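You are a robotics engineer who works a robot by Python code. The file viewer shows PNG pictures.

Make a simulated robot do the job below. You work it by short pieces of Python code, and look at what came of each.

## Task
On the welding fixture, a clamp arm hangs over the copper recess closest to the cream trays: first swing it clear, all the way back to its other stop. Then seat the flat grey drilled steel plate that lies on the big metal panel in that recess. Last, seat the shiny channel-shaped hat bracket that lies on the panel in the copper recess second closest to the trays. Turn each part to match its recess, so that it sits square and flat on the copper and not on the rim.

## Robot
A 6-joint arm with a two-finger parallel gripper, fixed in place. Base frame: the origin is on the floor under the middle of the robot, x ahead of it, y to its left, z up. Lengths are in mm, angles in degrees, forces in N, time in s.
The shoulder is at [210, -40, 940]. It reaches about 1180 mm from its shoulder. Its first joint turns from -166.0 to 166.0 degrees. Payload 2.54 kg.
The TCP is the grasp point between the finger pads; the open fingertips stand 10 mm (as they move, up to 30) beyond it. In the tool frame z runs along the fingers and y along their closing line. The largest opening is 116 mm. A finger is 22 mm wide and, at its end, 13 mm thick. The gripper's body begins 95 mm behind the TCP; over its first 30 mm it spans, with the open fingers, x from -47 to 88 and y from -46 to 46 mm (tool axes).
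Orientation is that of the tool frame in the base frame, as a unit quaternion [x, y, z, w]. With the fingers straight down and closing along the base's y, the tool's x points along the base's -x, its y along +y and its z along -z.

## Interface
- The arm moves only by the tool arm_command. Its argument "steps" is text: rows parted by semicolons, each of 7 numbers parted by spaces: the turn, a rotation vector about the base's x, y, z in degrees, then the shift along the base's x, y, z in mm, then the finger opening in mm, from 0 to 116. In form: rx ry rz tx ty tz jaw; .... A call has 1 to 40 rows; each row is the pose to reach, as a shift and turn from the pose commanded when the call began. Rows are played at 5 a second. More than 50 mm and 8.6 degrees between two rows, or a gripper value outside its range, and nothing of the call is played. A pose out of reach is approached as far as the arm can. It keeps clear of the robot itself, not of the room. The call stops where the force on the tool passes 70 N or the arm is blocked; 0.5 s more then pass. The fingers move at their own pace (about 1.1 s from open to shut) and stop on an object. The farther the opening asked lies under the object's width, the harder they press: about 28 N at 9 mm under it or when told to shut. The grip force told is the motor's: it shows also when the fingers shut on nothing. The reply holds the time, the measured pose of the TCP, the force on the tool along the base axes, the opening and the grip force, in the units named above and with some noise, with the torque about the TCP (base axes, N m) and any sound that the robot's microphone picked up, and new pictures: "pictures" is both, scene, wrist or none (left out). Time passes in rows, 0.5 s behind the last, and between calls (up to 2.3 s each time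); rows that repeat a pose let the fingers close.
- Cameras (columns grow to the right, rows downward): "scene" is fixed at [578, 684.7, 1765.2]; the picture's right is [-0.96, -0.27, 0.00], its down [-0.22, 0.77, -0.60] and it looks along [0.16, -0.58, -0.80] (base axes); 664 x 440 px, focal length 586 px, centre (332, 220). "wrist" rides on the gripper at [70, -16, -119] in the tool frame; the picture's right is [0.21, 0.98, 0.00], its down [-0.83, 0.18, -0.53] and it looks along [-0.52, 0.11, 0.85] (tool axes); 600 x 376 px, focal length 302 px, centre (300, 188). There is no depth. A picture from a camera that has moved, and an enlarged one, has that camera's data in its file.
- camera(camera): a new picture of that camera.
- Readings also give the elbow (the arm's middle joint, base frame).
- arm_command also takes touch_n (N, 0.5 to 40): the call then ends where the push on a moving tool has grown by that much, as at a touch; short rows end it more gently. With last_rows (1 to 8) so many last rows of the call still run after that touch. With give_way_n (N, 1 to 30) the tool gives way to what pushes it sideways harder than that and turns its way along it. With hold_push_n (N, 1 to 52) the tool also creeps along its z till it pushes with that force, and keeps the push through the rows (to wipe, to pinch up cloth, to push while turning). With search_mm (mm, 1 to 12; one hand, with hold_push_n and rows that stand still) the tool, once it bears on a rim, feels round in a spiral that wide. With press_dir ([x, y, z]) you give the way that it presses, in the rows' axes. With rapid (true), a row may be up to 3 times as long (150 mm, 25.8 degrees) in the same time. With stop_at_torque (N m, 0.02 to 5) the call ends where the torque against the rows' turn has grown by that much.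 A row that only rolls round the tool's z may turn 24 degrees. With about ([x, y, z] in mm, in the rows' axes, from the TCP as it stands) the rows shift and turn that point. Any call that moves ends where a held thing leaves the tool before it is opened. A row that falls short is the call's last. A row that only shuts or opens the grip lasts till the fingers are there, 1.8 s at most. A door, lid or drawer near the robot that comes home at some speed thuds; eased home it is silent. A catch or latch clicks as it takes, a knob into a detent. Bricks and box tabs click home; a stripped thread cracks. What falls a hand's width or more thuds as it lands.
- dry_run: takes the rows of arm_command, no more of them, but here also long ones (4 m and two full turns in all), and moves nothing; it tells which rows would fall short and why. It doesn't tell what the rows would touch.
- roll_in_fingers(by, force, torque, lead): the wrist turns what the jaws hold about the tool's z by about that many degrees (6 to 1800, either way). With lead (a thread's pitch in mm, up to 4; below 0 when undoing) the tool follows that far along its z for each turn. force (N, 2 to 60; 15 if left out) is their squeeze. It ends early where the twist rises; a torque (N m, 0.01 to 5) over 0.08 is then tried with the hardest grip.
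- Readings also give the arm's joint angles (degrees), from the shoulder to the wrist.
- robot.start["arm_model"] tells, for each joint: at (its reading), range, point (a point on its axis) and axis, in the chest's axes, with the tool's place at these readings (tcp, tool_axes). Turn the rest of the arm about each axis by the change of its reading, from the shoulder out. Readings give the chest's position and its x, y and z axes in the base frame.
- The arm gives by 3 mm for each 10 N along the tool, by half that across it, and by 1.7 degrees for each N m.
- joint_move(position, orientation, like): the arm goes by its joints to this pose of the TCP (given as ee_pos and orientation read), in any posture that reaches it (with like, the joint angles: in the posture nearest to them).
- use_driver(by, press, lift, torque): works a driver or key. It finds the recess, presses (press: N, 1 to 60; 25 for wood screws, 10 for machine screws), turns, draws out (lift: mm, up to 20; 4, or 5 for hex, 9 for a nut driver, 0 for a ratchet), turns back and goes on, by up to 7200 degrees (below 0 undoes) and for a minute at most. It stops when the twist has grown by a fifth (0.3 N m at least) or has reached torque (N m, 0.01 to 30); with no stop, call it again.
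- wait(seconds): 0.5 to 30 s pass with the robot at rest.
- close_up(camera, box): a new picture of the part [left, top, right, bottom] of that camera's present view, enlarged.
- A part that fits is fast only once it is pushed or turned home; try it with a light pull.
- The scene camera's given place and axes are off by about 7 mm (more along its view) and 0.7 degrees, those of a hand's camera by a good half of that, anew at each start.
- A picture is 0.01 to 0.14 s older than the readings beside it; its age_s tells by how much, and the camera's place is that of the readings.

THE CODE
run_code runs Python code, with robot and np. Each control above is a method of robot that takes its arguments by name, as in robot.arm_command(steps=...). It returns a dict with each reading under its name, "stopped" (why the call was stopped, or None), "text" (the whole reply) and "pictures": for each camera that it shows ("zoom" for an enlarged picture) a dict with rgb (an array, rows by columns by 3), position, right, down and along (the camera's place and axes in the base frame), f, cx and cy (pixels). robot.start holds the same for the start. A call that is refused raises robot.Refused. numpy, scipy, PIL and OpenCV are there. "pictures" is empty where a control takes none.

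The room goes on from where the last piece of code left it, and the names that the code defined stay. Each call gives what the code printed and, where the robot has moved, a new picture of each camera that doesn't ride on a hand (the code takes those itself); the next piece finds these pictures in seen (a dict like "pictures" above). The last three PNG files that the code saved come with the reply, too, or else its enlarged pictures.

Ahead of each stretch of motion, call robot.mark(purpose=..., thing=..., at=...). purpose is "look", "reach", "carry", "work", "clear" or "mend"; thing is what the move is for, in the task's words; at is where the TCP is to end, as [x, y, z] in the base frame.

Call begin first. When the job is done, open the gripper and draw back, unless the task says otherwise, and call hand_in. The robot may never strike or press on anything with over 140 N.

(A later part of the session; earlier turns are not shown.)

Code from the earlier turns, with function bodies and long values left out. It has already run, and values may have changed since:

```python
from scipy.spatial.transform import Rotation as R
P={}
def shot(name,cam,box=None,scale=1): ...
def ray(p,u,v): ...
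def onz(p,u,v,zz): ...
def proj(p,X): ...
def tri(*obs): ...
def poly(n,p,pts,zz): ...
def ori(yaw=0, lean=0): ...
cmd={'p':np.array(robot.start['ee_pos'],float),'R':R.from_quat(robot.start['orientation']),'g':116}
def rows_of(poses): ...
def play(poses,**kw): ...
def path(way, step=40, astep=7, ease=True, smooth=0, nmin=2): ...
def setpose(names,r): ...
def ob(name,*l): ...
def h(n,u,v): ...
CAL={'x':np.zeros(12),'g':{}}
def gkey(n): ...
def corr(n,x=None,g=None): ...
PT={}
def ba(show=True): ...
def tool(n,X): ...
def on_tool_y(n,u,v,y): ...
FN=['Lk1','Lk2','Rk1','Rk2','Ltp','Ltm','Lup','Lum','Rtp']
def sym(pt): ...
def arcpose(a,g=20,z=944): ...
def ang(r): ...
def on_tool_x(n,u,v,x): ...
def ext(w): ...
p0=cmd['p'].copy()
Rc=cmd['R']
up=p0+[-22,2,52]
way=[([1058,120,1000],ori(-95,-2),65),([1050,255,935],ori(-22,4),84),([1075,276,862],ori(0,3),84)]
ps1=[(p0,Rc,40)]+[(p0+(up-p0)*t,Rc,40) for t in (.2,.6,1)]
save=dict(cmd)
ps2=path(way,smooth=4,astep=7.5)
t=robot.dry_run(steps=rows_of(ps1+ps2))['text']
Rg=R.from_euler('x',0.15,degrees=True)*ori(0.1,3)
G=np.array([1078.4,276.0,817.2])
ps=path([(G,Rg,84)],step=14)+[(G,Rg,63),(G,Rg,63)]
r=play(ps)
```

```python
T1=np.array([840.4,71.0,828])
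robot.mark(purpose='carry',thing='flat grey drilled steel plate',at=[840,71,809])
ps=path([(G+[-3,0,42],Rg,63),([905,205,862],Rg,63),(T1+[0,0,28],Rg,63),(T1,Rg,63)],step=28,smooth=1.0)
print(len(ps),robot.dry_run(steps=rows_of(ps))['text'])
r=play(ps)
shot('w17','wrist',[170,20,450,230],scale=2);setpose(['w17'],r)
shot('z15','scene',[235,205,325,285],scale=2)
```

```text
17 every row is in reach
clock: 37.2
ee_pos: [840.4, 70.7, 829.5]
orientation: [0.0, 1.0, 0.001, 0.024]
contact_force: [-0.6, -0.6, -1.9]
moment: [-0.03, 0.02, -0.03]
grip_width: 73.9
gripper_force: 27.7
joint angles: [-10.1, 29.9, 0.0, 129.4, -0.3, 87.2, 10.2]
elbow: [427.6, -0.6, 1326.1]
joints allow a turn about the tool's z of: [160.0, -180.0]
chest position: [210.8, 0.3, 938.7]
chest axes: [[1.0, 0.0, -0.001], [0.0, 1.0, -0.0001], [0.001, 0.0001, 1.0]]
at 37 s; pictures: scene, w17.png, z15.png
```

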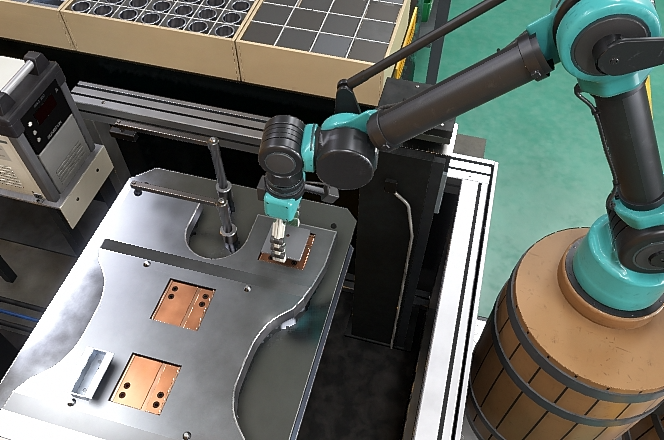

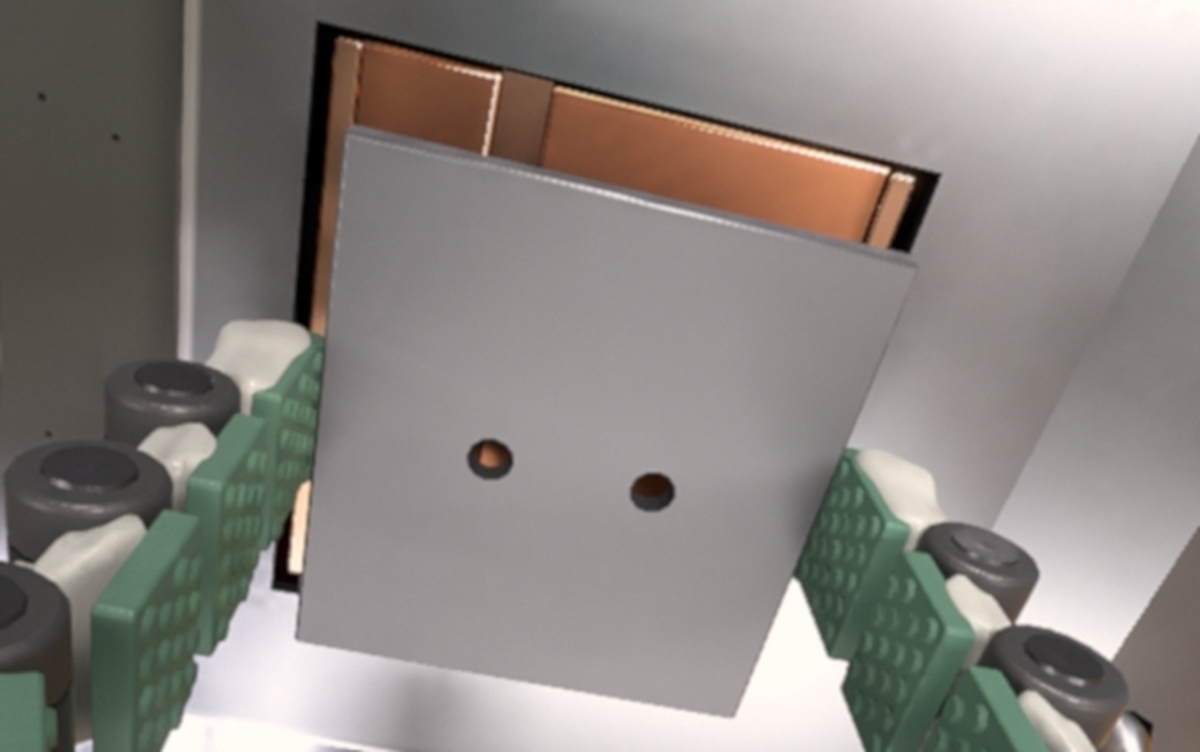

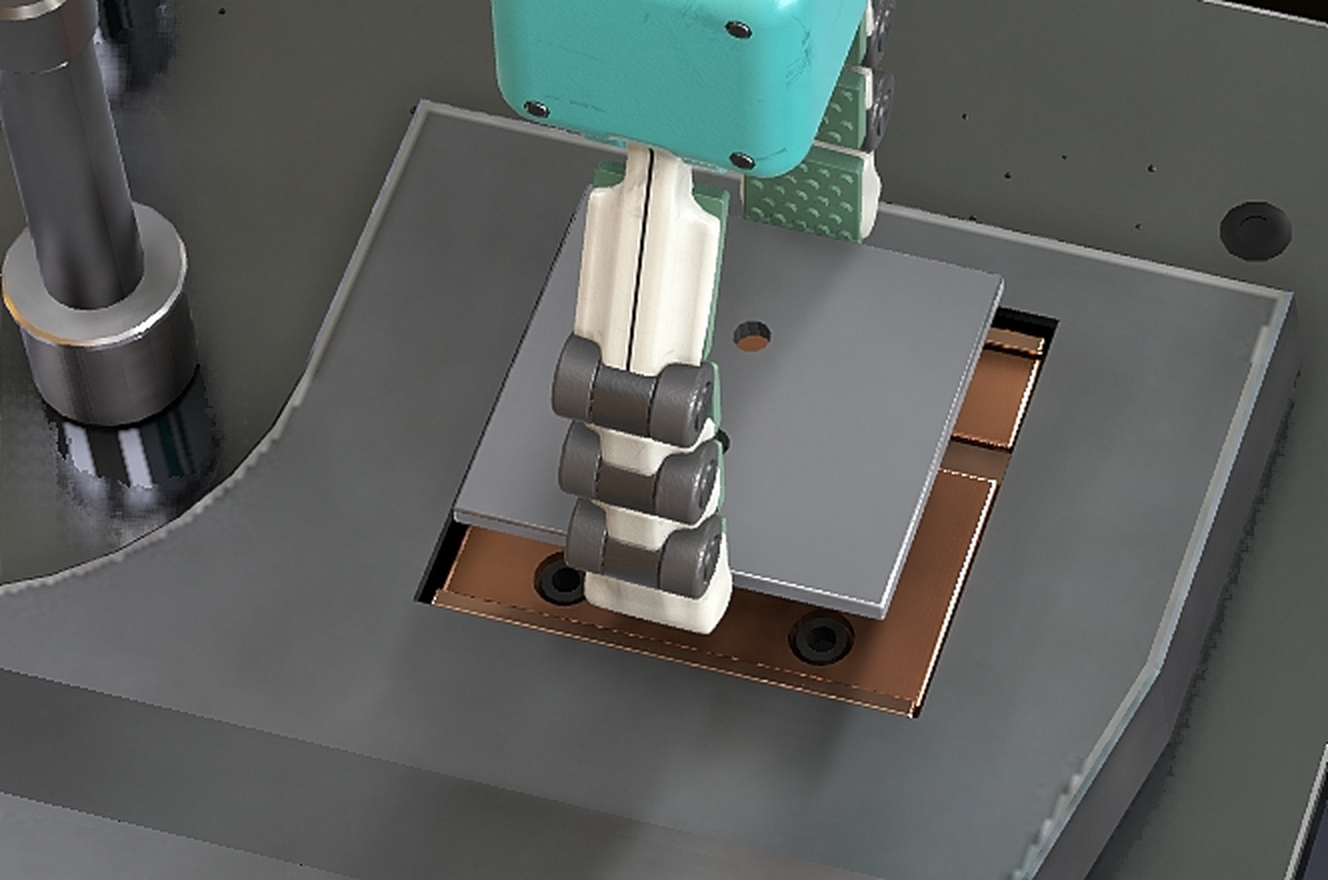

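```python
ob('R1mm',h('w17',317,21),h('z15',1060,320),('z5',479,228));ob('R1mp',h('w17',941,173),h('z15',919,718));ob('R1pm',h('w17',271,588));ob('R1pp',h('z15',414,601))
ob('Qh1',h('w17',490,459),h('z15',752,336));ob('Qmm',h('w17',347,134),h('z15',1002,276));ob('Qmp',h('w17',917,265),h('z15',882,607));ob('Qpp',h('w17',735,716),h('z15',453,511))
ba(False)
for k in ['R1mm','R1mp','R1pm','R1pp','r1a','Qh1','Qmm','Qmp','Qpp']:print(k,PT[k])
print('rec ctr',np.mean([PT[k] for k in ['R1mm','R1mp','R1pm','R1pp']],0))
poly('plate',corr('w17'),[(347/2,134/2),(917/2,265/2),(735/2,716/2),(297/2,640/2)],PT['Qh1'][2]);
```

```text
cost 54.23895274457033 n 127 max 3.0780206024799384
[-4.95, -0.35, 18.21, -0.35, 0.28, 0.31, -1.42, 6.0, 1.51, 0.1, 0.03, -0.26]
[1.97, 2.84, 2.78, 0.13, 0.11, 0.06, 0.41, 1.44, 2.67, 0.07, 0.07, 0.09]
R1mm [795.   26.6 783.8]
R1mp [794.9 115.2 783.6]
R1pm [888.6  26.5 783.4]
R1pp [888.7 115.1 783.6]
r1a [866.   41.9 777.3]
Qh1 [841.8  60.  806.9]
Qmm [802.7  35.4 806.6]
Qmp [802.6 108.5 806.6]
Qpp [881.  109.1 806.2]
rec ctr [841.8  70.9 783.6]
plate ctr [841.5  72.1 806.9]
[[802.7, 35.4], [802.4, 108.4], [880.3, 108.9], [880.7, 35.5]]
   len 73.0 ang 90.2   len 77.9 ang 0.3   len 73.4 ang -89.7   len 78.0 ang -180.0
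at 37 s; pictures: none, as the robot has not moved
```

```python
Rp=R.from_euler('x',0.1,degrees=True)*ori(-0.05,3)
base=T1+[0.1,-1.1,0]
ps=[(base+[0,0,-d],Rp,63) for d in [5,10,14,16.5,18,19.5,21,22.5,24,25.5,27]]
r=play(ps,touch_n=3)
shot('w18','wrist',[170,20,450,230],scale=2);setpose(['w18'],r)
shot('z16','scene',[235,205,325,285],scale=2)
```

```text
clock: 39.3
ee_pos: [839.8, 69.4, 810.4]
orientation: [0.0, 1.0, 0.001, 0.024]
contact_force: [1.4, 0.7, -0.3]
moment: [0.0, -0.04, 0.01]
grip_width: 73.9
gripper_force: 28.0
joint angles: [-10.0, 31.5, 0.0, 131.8, -0.3, 87.3, 10.2]
elbow: [442.2, -1.6, 1316.3]
joints allow a turn about the tool's z of: [160.0, -180.0]
chest position: [210.8, 0.3, 938.7]
chest axes: [[1.0, 0.0, -0.001], [0.0, 1.0, -0.0001], [0.001, 0.0001, 1.0]]
stopped in row 8: the force on the tool changed by as much as was asked; the commanded pose now lies on the row's line, as far along as the tool got
at 39 s; pictures: scene, w18.png, z16.png
```

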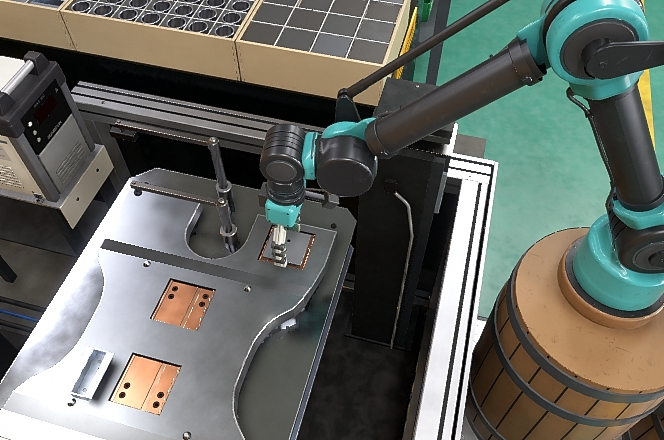

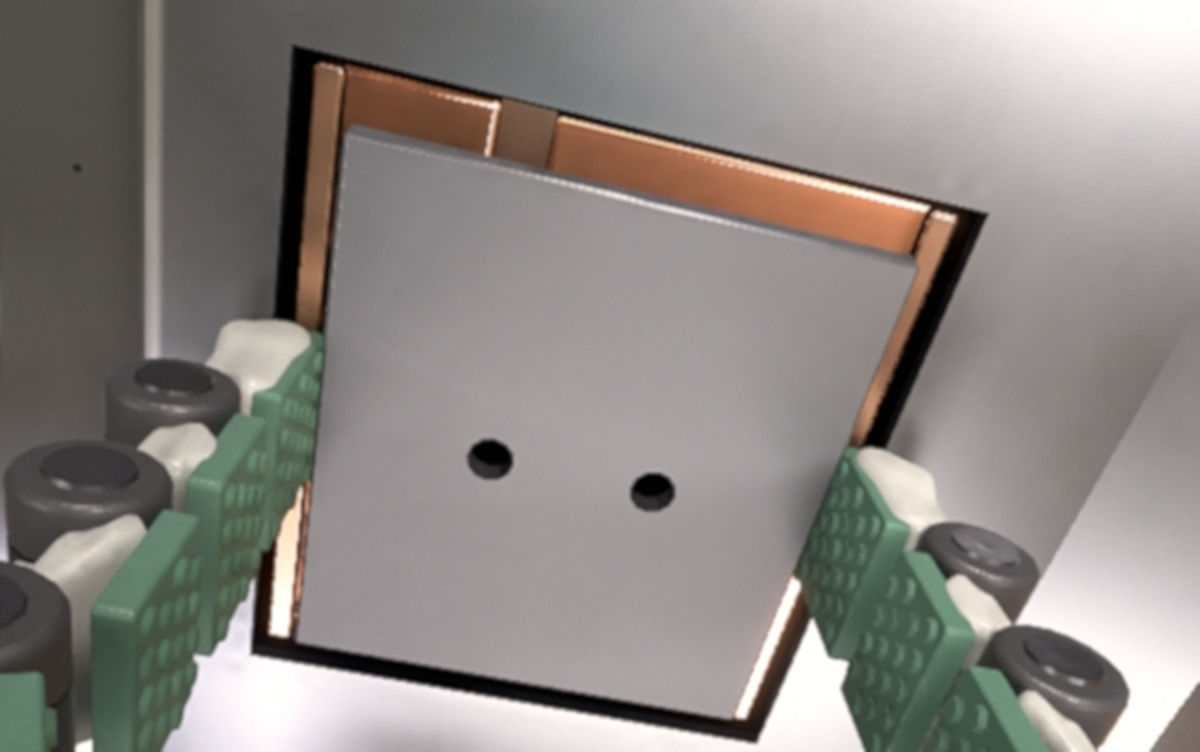

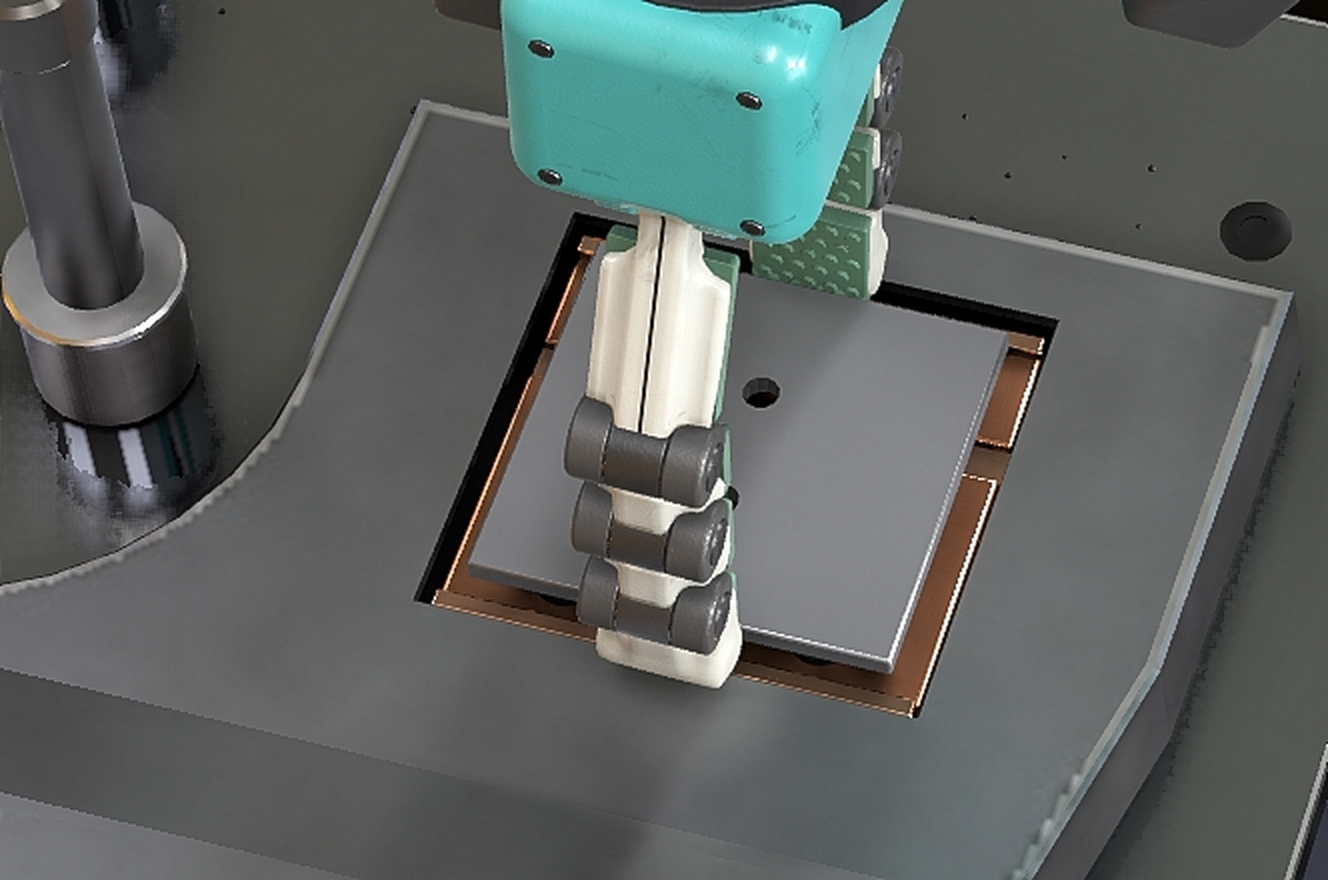

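```python
cmd['p']=np.r_[base[:2],809.6];cmd['R']=Rp
c=corr('w18');X,_=tri((c,490/2,459/2),(corr('z16'),761/2,393/2));print(X,_)
A=poly('plate',c,[(347/2,134/2),(917/2,265/2),(735/2,716/2),(297/2,640/2)],X[2])
B=poly('rec',c,[(293/2,45/2),(988/2,213/2),(756/2,743/2),(251/2,653/2)],783.6)
e=A.mean(0)-B.mean(0);print(e)
if abs(e[1])<1.0:
    robot.mark(purpose='clear',thing='flat grey drilled steel plate',at=[840,70,810])
    r=play([(cmd['p'],Rp,81)])
    shot('w19','wrist',[170,20,450,230],scale=2);setpose(['w19'],r)
    shot('z17','scene',[235,205,325,285],scale=2)
```

```text
[842.6  57.8 786. ] [0.5, 0.5]
plate ctr [842.7  69.8 786. ]
[[803.4, 32.7], [803.1, 106.7], [882.0, 107.2], [882.4, 32.8]]
   len 74.0 ang 90.2   len 78.9 ang 0.4   len 74.3 ang -89.7   len 79.0 ang -179.9
rec ctr [842.2  69.4 783.6]
[[795.4, 25.0], [795.4, 113.8], [889.0, 113.6], [888.7, 25.2]]
   len 88.7 ang 90.0   len 93.6 ang -0.1   len 88.4 ang -90.2   len 93.3 ang -179.9
[0.6 0.4 2.4]
clock: 40.0
ee_pos: [840.8, 71.1, 810.1]
orientation: [0.001, 1.0, 0.003, 0.027]
contact_force: [-0.1, -0.1, 0.4]
mean force: [-0.4, 0.28, -0.35]
moment: [-0.01, -0.02, 0.01]
grip_width: 80.7
gripper_force: 0.1
joint angles: [-10.0, 31.4, 0.0, 132.0, -0.3, 86.8, 10.1]
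elbow: [442.2, -1.6, 1316.3]
joints allow a turn about the tool's z of: [160.0, -180.0]
chest position: [210.8, 0.3, 938.7]
chest axes: [[1.0, 0.0, -0.0009], [0.0, 1.0, -0.0001], [0.0009, 0.0001, 1.0]]
at 40 s; pictures: scene, w19.png, z17.png
```

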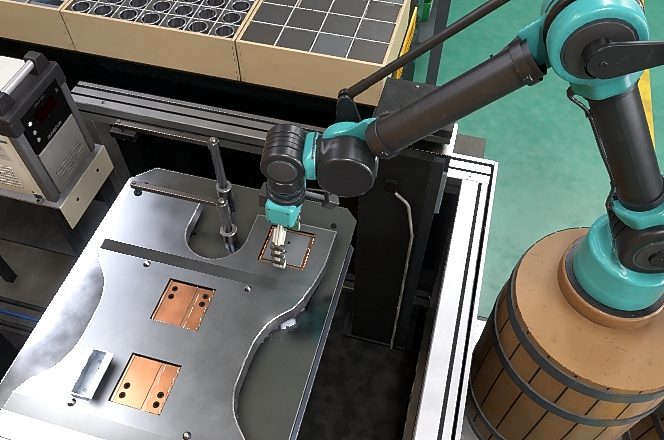

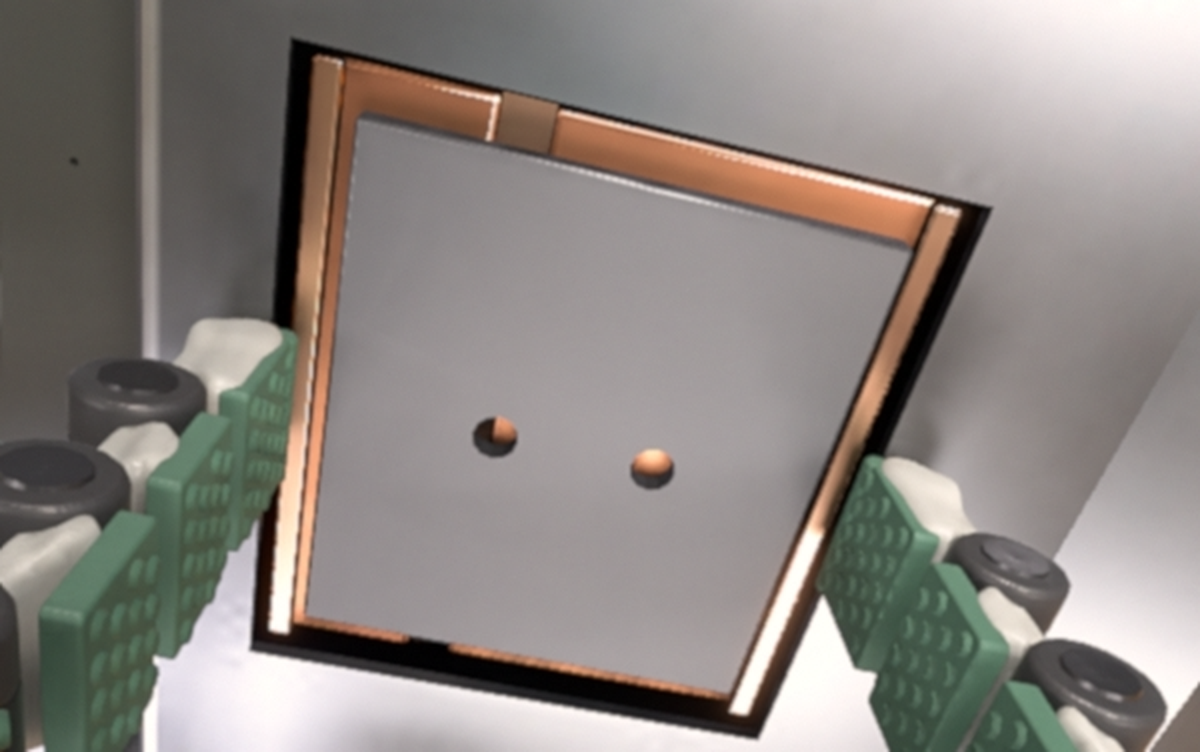

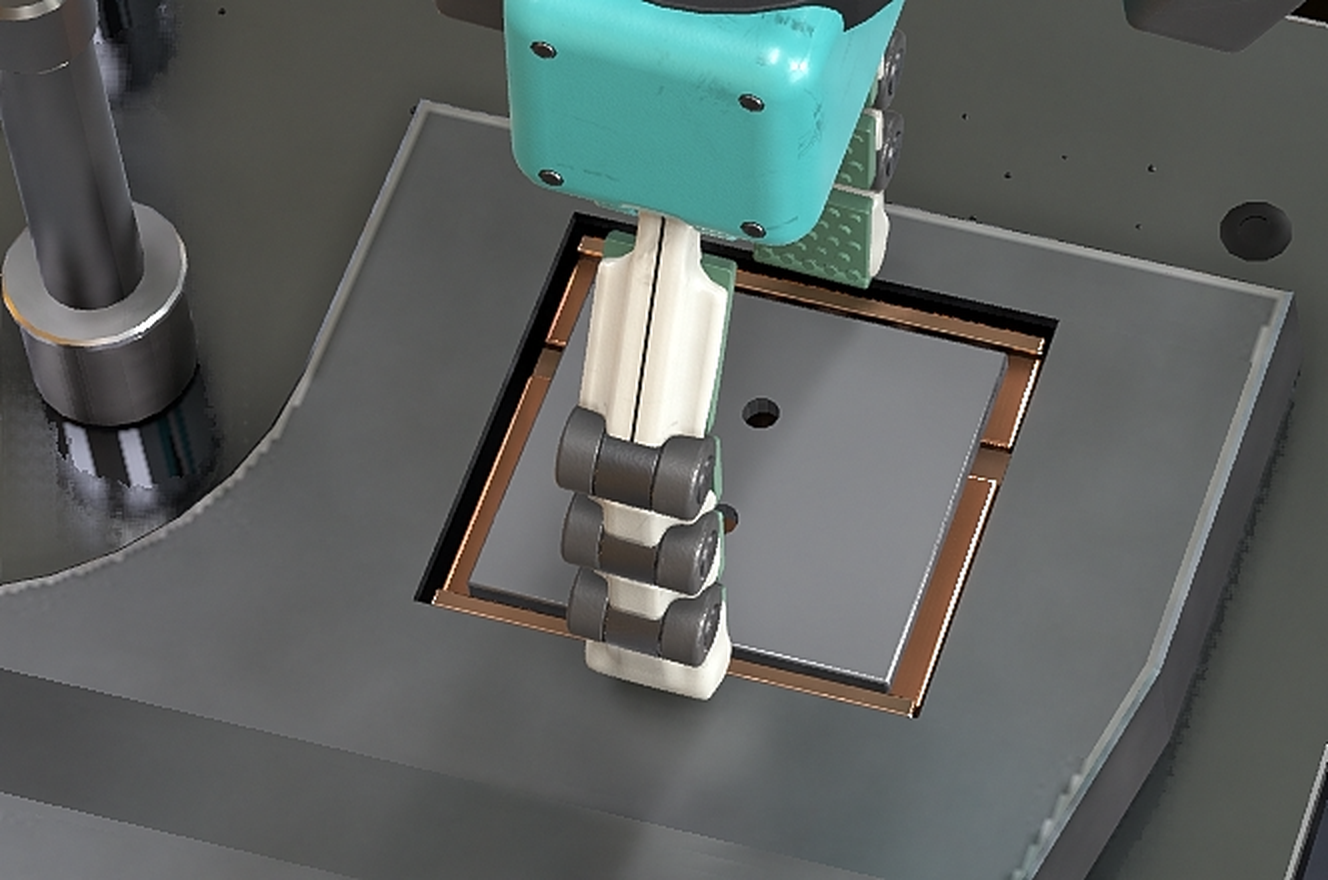

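```python
ob('R1mm',h('w19',291,38));ob('R1mp',h('w19',993,207));ob('R1pp',h('w19',758,739));ob('R1pm',h('w19',250,648),h('z17',573,211))
ob('Smm',h('w19',357,120),h('z17',1005,353));ob('Smp',h('w19',911,249),h('z17',887,683));ob('Spp',h('w19',729,696),h('z17',469,583));ob('Sh1',h('w19',495,436),h('z17',761,413))
ob('Bmm',h('w15',651,327),('z3',438,99));ob('Bmp',h('w15',1190,447),('z3',311,348));ob('Bpp',h('w15',948,726),('z3',154,306));ob('Bh2',h('w15',899,518),('z3',275,303))
ob('Bim',h('w15',603,415),('z3',400,90));ob('Bip',h('w15',1000,662),('z3',192,316));ob('Bipm',h('w15',512,567),('z3',325,70))
ob('R3pm',h('w15',553,109),('z3',538,94));ob('R3pp',h('w15',1130,253),('z3',402,361));ob('r3a',h('w15',967,72),('z3',507,278));ob('r3b',h('w15',1076,101),('z3',482,330))
ba(False)
for k in ['r1a','R1mm','R1pp','Smm','Smp','Spp','Sh1','Bmm','Bmp','Bpp','Bh2','Bim','Bip','Bipm','R3pm','R3pp','r3a','R2mm','R2mp','R2pm','R2pp','r2a','r2d']:print(k,PT[k])
poly('brk',corr('z3'),[(289,62),(438,99),(311,348),(154,306)],PT['Bmm'][2])
for o in [h('w15',552,349),h('w15',464,512),('z3',297,362),('z3',213,340)]:print(onz(corr(o[0]),*o[1:],PT['R3pm'][2]))
print('pin',onz(corr('z3'),203,371,PT['R3pm'][2]))
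shot('w20','wrist',[370,60,470,130]);shot('z18','scene',[278,250,314,274]);shot('z19','scene',[148,272,220,336],scale=2)
```

```text
cost 62.14367276952386 n 152 max 3.1678081900471966
[-4.97, -0.63, 18.05, -0.39, 0.29, 0.3, -1.43, 5.84, 1.79, 0.11, 0.04, -0.24]
[1.83, 2.65, 2.71, 0.12, 0.1, 0.06, 0.41, 1.42, 2.61, 0.07, 0.07, 0.09]
r1a [865.8  42.  776.5]
R1mm [794.9  26.8 783.1]
R1pp [888.5 115.4 782.8]
Smm [802.7  35.1 780.8]
Smp [802.8 108.4 780.4]
Spp [881.1 108.1 781. ]
Sh1 [841.7  59.6 780.8]
Bmm [1051.3  374.6  811.7]
Bmp [1050.5  455.6  812. ]
Bpp [1101.8  456.5  812. ]
Bh2 [1076.6  441.8  794.1]
Bim [1064.2  375.   811.8]
Bip [1089.2  456.2  811.8]
Bipm [1090.   375.1  811.5]
R3pm [1031.5  358.4  792. ]
R3pp [1031.8  447.4  792.1]
r3a [1015.9  413.9  785.7]
R2mm [937.9 202.7 792.1]
R2mp [938.4 291.3 791.5]
R2pm [1031.1  202.9  791.5]
R2pp [1031.6  291.5  791.3]
r2a [1015.8  219.   785. ]
r2d [953.4 236.  785.3]
brk ctr [1076.5  415.6  811.7]
[[1102.2, 375.7], [1051.5, 374.7], [1050.4, 455.6], [1101.9, 456.5]]
   len 50.8 ang -178.8   len 81.0 ang 90.7   len 51.5 ang 0.9   len 80.7 ang -89.8
[1063.1  375.5  792. ]
[1091.9  375.8  792. ]
[1062.1  456.   792. ]
[1090.   456.6  792. ]
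pin [1088.   465.9  792. ]
at 40 s; pictures: w20.png, z18.png, z19.png
```

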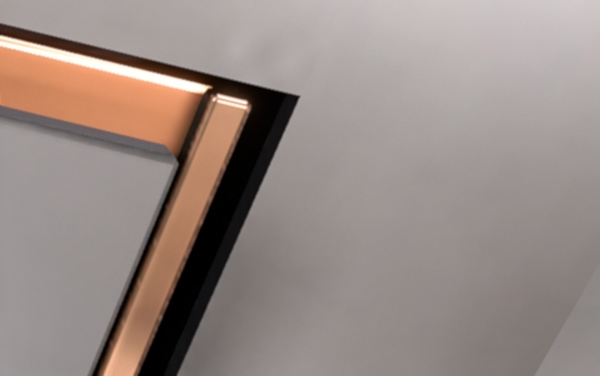

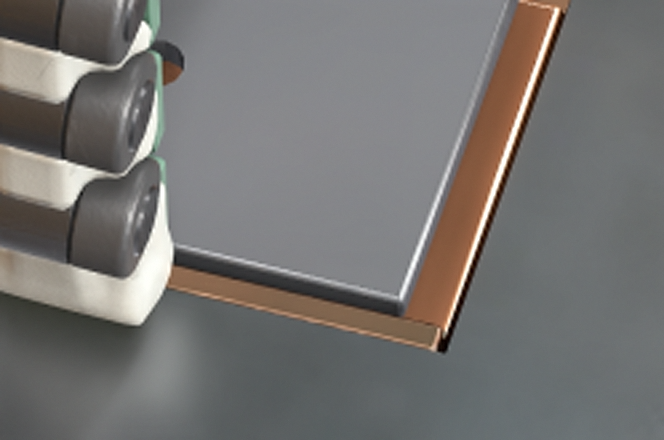

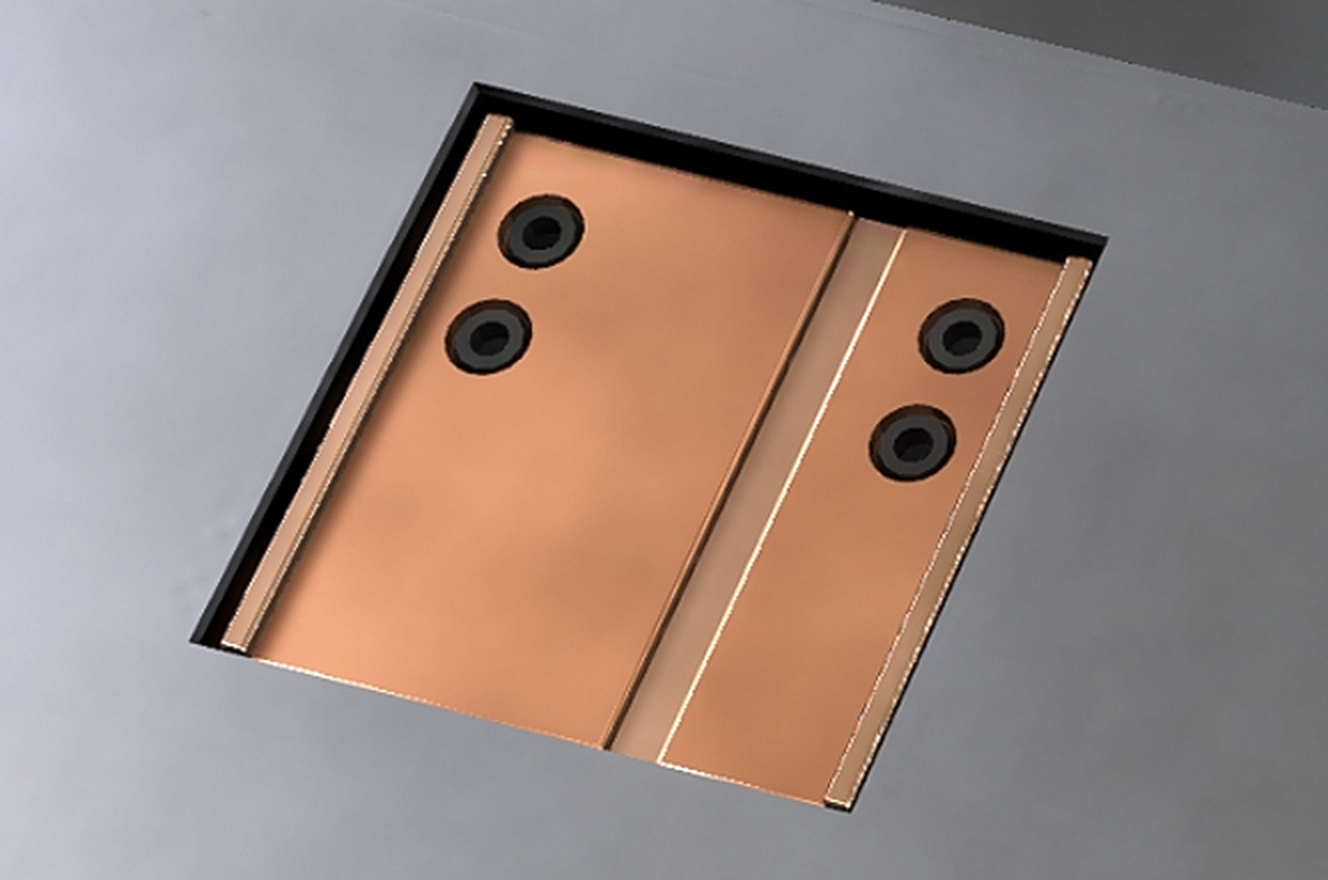

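```python
print('pin top',tri((corr('w13'),311/2,213/2),(corr('z13'),832/2,257/2)))
Rb=R.from_euler('x',0.05,degrees=True)*ori(0.6,16);tz=Rb.apply([0,0,1])
GB=np.array([1078.5,415.6,804.0])-tz*ext(81.5);HB=GB-tz*36
print(GB,HB)
p0=cmd['p'].copy();up=p0+[0,0,36]
ps1=[(p0+[0,0,d],Rp,81) for d in (6,19,36)]
save=dict(cmd);cmd.update(p=up,g=81);ps2=path([(up+[25,50,30],ori(0,5),84),(HB+[-22,-25,14],Rb,93),(HB,Rb,93)],step=36,smooth=.8);cmd.update(save)
t=robot.dry_run(steps=rows_of(ps1+ps2+[(GB,Rb,93)]))['text'];print(len(ps2),t)
if 'every row' in t:
    robot.mark(purpose='clear',thing='flat grey drilled steel plate',at=up.round().tolist())
    r=play(ps1)
    if r['stopped'] is None:
        robot.mark(purpose='reach',thing='hat bracket',at=GB.round().tolist())
        r=play(ps2)
        shot('w21','wrist',[170,20,450,230],scale=2);setpose(['w21'],r)
        shot('z20','scene',[40,310,150,420],scale=2)
```

```text
pin top (array([1088.8,  185.1,  796.4]), [0.1, 0.1])
[1071.7  415.5  827.8] [1061.7  415.4  862.4]
14 every row is in reach
clock: 41.0
ee_pos: [840.7, 69.6, 845.3]
orientation: [0.001, 1.0, 0.003, 0.027]
contact_force: [0.7, 0.5, -0.4]
moment: [0.01, -0.06, 0.02]
grip_width: 80.7
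gripper_force: 0.0
joint angles: [-10.0, 28.4, 0.0, 127.3, -0.3, 86.9, 10.1]
elbow: [420.7, -3.6, 1333.8]
joints allow a turn about the tool's z of: [160.0, -180.0]
chest position: [210.7, 0.2, 938.7]
chest axes: [[1.0, 0.0, -0.0009], [0.0, 1.0, 0.0], [0.0009, 0.0, 1.0]]
clock: 44.9
ee_pos: [1061.9, 414.8, 861.1]
orientation: [-0.003, 0.99, 0.002, 0.138]
contact_force: [0.1, 0.0, 0.3]
moment: [0.05, 0.01, 0.02]
grip_width: 91.9
gripper_force: 0.0
joint angles: [-30.0, 67.5, 0.0, 91.6, -7.9, 76.2, 30.5]
elbow: [565.3, 165.8, 1108.8]
joints allow a turn about the tool's z of: [140.0, -200.0]
chest position: [211.1, -0.1, 939.8]
chest axes: [[1.0, 0.0, -0.0011], [0.0, 1.0, -0.0011], [0.0011, 0.0011, 1.0]]
at 45 s; pictures: scene, w21.png, z20.png
```

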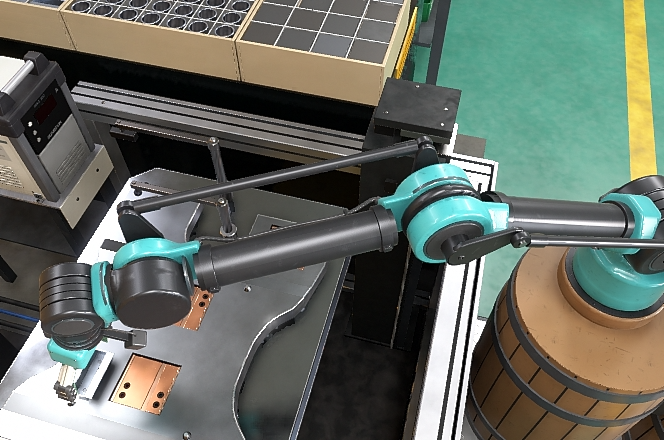

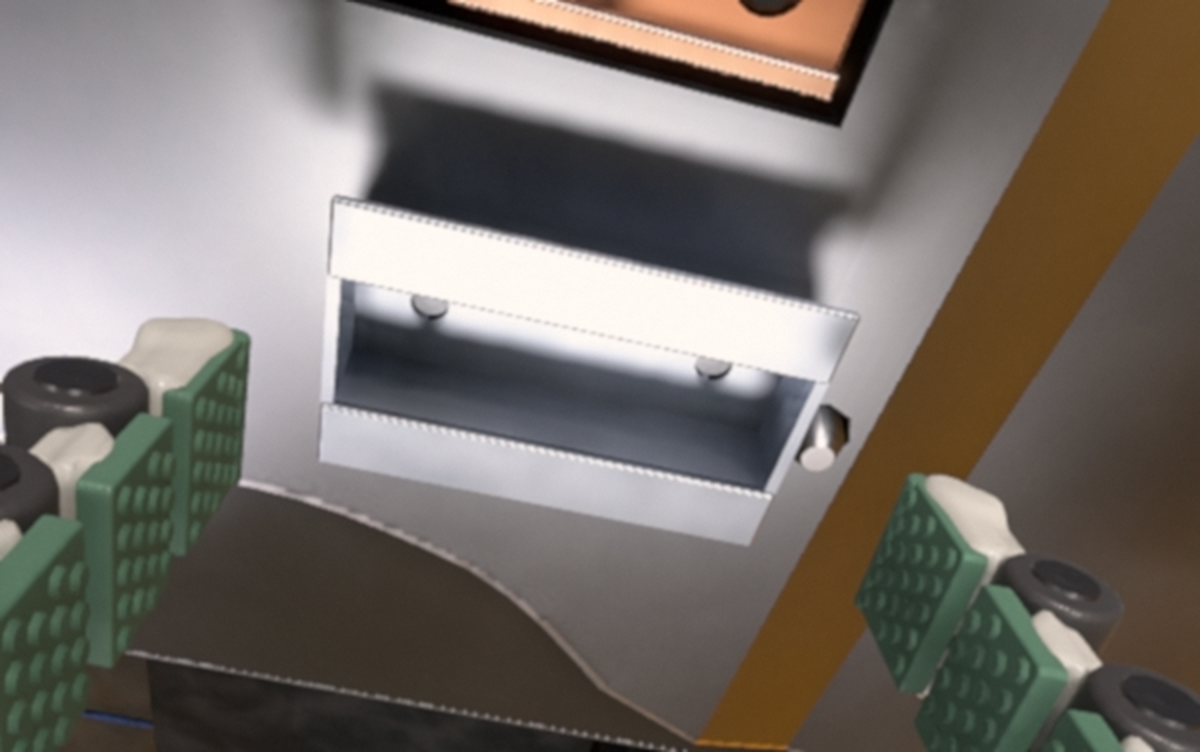

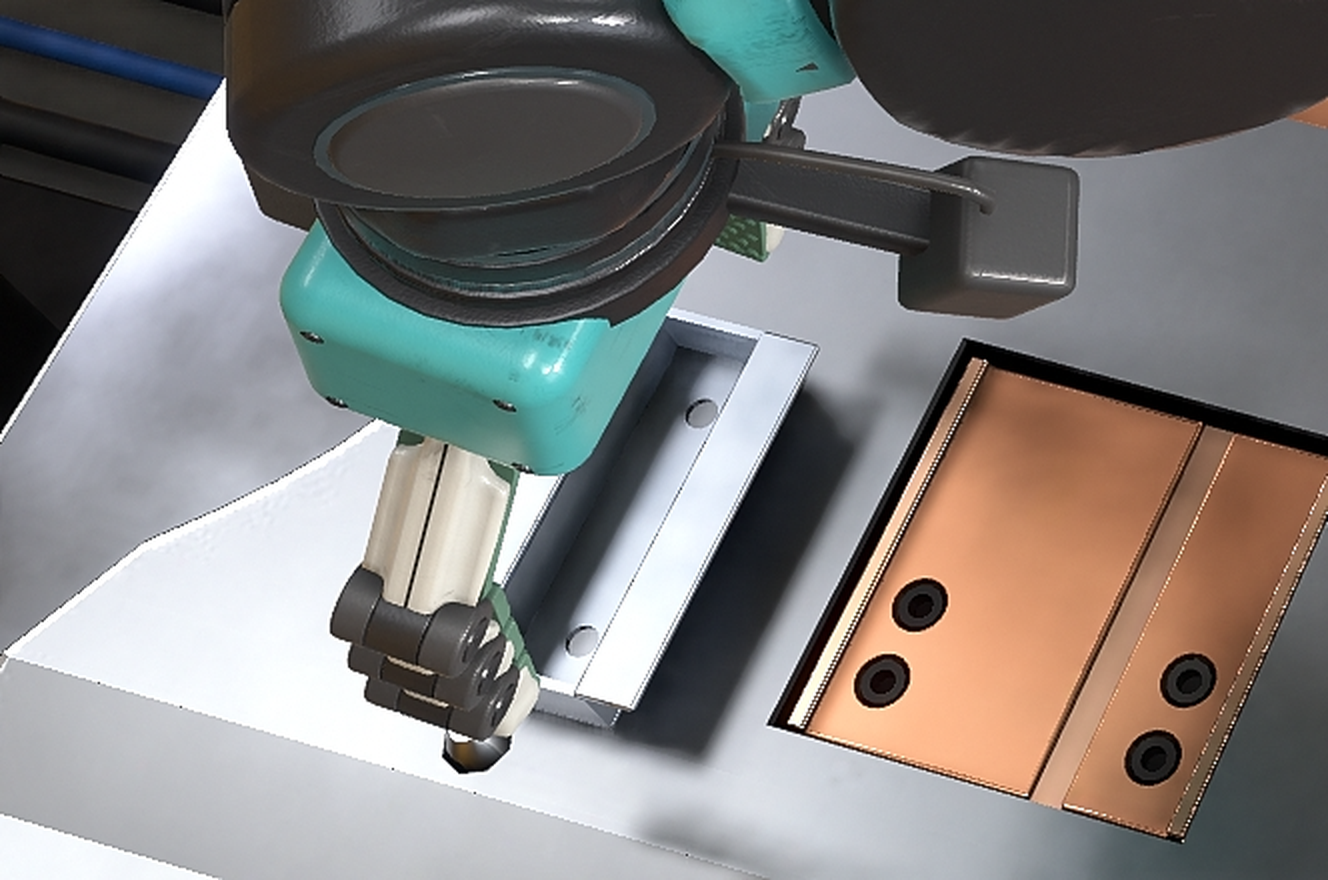

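```python
ob('Bmm',h('w21',333,198),h('z20',817,345));ob('Bmp',h('w21',859,316),h('z20',634,709));ob('Bpp',h('w21',750,545));ob('Bpm',h('w21',319,461),('z3',289,62))
ob('R3pp',h('w21',841,126),h('z20',766,724));ob('pinB',h('w21',817,459),('z3',194,362));ob('Ftip',h('w21',249,336),h('z20',764,262))
ba(False)
for k in ['Bmm','Bmp','Bpp','Bpm','R3pp','pinB','Ftip']:print(k,PT[k])
print(CAL['g'][gkey('w21')],tool('w21',PT['Ftip']),PT['Ftip']+GB-HB)
poly('brk',corr('w21'),[(333/2,198/2),(859/2,316/2),(750/2,545/2),(319/2,461/2)],PT['Bmm'][2]);
```

```text
cost 67.68078499079698 n 169 max 3.0681694451979524
[-5.44, -0.75, 19.35, -0.39, 0.3, 0.31, -1.35, 5.97, 2.02, 0.11, 0.01, -0.22]
[1.71, 2.36, 1.82, 0.11, 0.09, 0.06, 0.4, 1.04, 1.88, 0.07, 0.07, 0.08]
Bmm [1051.6  374.2  811.5]
Bmp [1050.7  455.1  811.6]
Bpp [1101.9  455.8  811.7]
Bpm [1101.9  375.3  812.5]
R3pp [1031.9  446.6  791.9]
pinB [1088.4  465.   799. ]
Ftip [1056.5  369.9  841.2]
[ 0.3  0.2 -0.1 -0.   0.   0. ] [ 10.9 -44.9  17.4] [1066.4  370.   806.6]
brk ctr [1076.7  415.1  811.5]
[[1051.7, 374.4], [1050.7, 455.1], [1101.7, 455.9], [1102.9, 375.0]]
   len 80.7 ang 90.7   len 51.0 ang 0.9   len 80.9 ang -89.2   len 51.2 ang -179.3
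at 45 s; pictures: none, as the robot has not moved
```

```python
Rb=R.from_euler('x',0.0,degrees=True)*ori(0.8,16)
GB=GB+[0,-0.3,-0.6]
ps=path([(GB,Rb,93)],step=13)+[(GB,Rb,71),(GB,Rb,71)]
r=play(ps)
shot('w22','wrist',[170,20,450,230],scale=2);setpose(['w22'],r)
shot('z21','scene',[40,310,150,420],scale=2)
```

```text
clock: 47.2
ee_pos: [1071.9, 414.9, 827.7]
orientation: [-0.007, 0.991, 0.0, 0.137]
contact_force: [-1.0, -0.8, 0.0]
mean force: [-0.11, -0.21, 0.87]
moment: [0.0, 0.02, -0.01]
grip_width: 82.1
gripper_force: 27.4
joint angles: [-29.7, 70.7, 0.0, 93.2, -7.8, 76.2, 29.8]
elbow: [575.8, 169.8, 1083.8]
joints allow a turn about the tool's z of: [140.0, -200.0]
chest position: [211.1, -0.1, 939.8]
chest axes: [[1.0, 0.0, -0.0011], [0.0, 1.0, -0.0011], [0.0011, 0.0011, 1.0]]
at 47 s; pictures: scene, w22.png, z21.png
```

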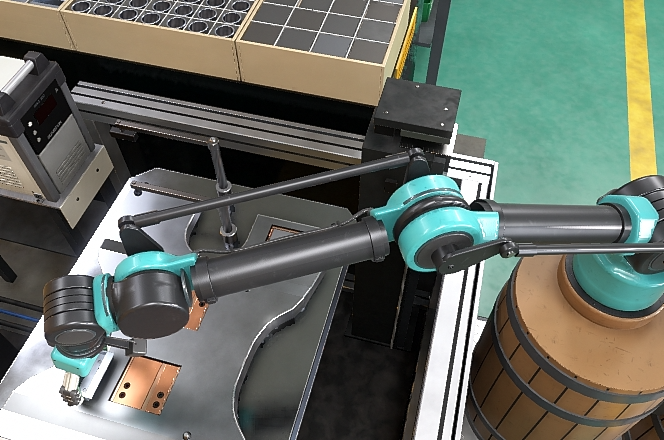

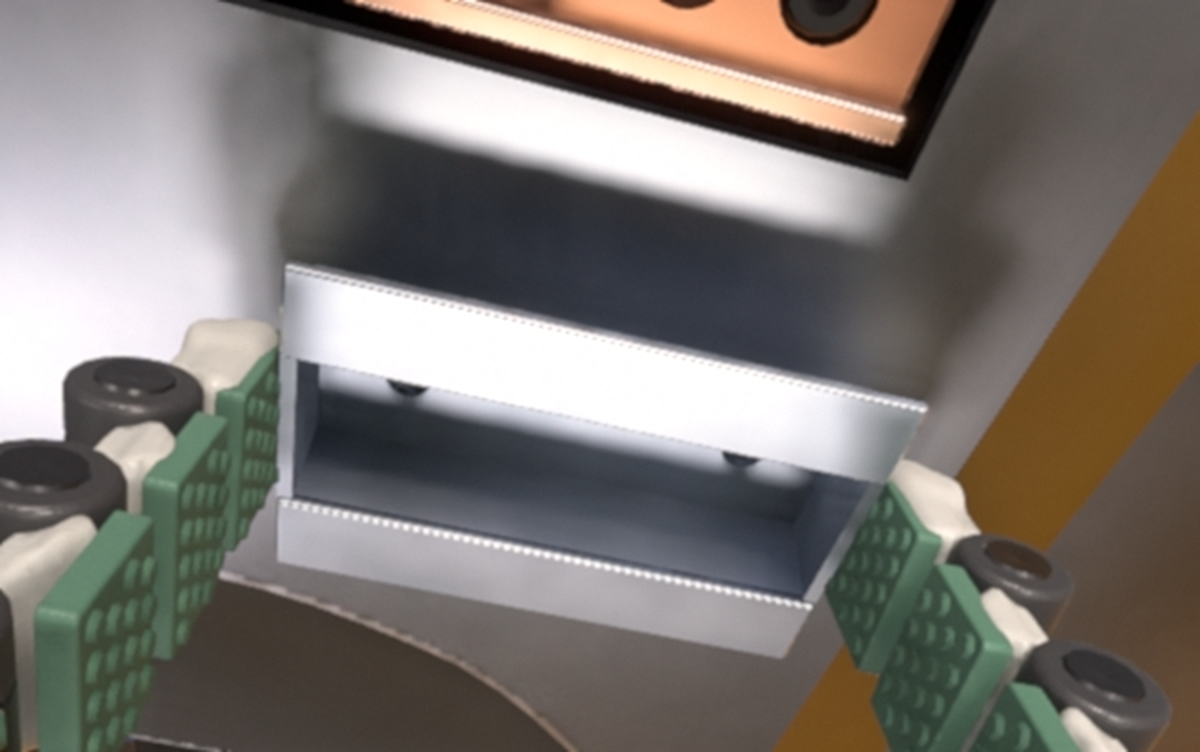

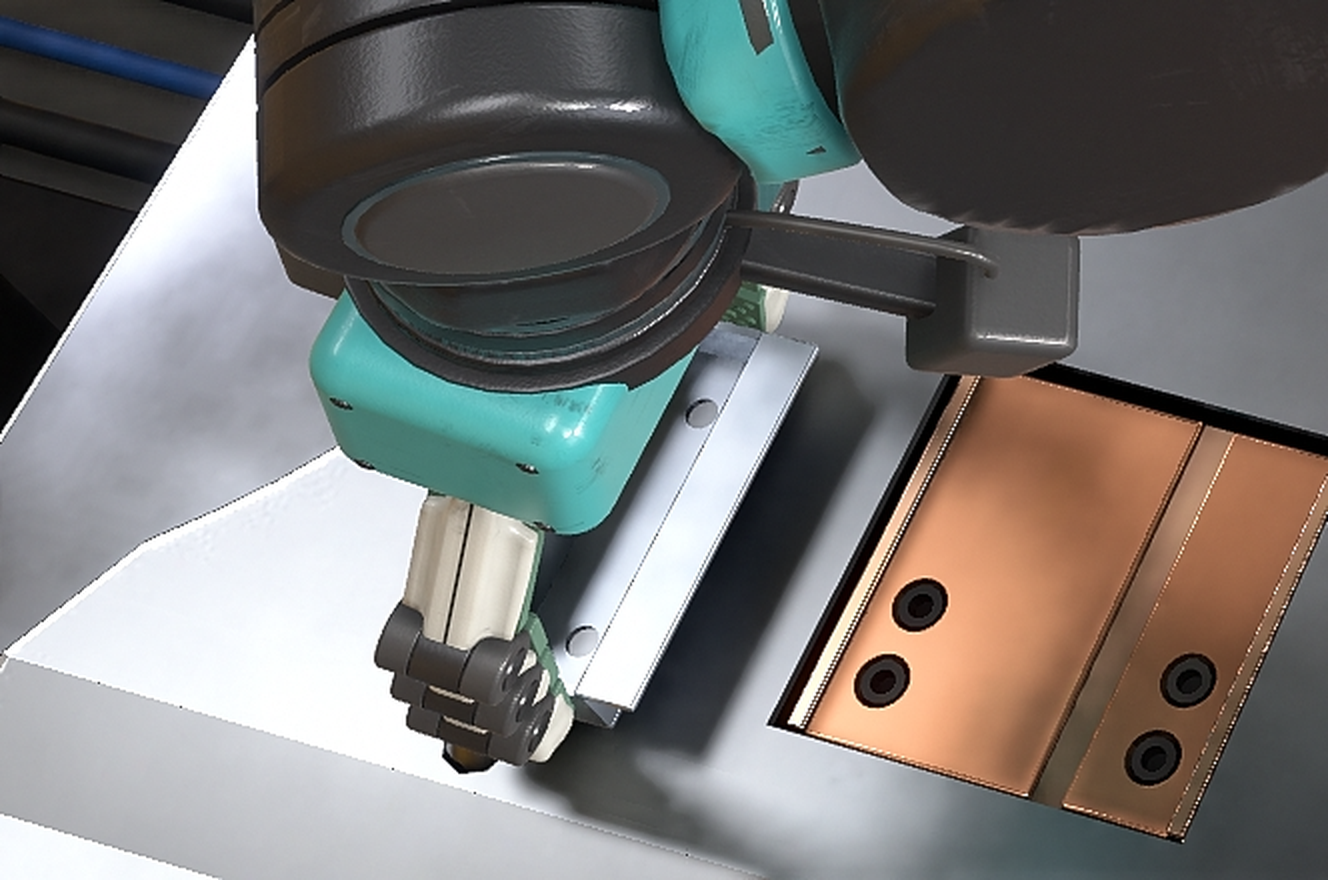

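```python
C2=np.mean([PT[k] for k in ['R2mm','R2mp','R2pm','R2pp']],0);print(C2)
T2=GB+np.r_[C2[:2]-[1076.6,415.1],0]
Rq=ori(0.0,16)
robot.mark(purpose='carry',thing='hat bracket',at=(T2+[0,0,-7]).round().tolist())
ps=path([(GB+[-6,-2,34],Rb,71),(T2+[0,0,38],Rq,71),(T2+[0,0,12],Rq,71)],step=25,smooth=.9)
print(len(ps),robot.dry_run(steps=rows_of(ps))['text'])
r=play(ps)
shot('w23','wrist',[170,20,450,230],scale=2);setpose(['w23'],r)
shot('z22','scene',[130,255,230,345],scale=2)
```

```text
[984.8 246.7 791.7]
12 every row is in reach
clock: 50.7
ee_pos: [980.0, 246.6, 841.1]
orientation: [0.001, 0.99, 0.001, 0.139]
contact_force: [0.2, -0.3, -1.0]
moment: [0.01, -0.02, -0.01]
grip_width: 82.1
gripper_force: 27.9
joint angles: [-22.2, 43.7, 0.0, 117.7, -6.1, 75.1, 23.1]
elbow: [496.0, 74.7, 1260.6]
joints allow a turn about the tool's z of: [150.0, -190.0]
chest position: [210.7, 1.2, 939.6]
chest axes: [[1.0, 0.0, -0.0011], [0.0, 1.0, -0.0007], [0.0011, 0.0007, 1.0]]
at 51 s; pictures: scene, w23.png, z22.png
```

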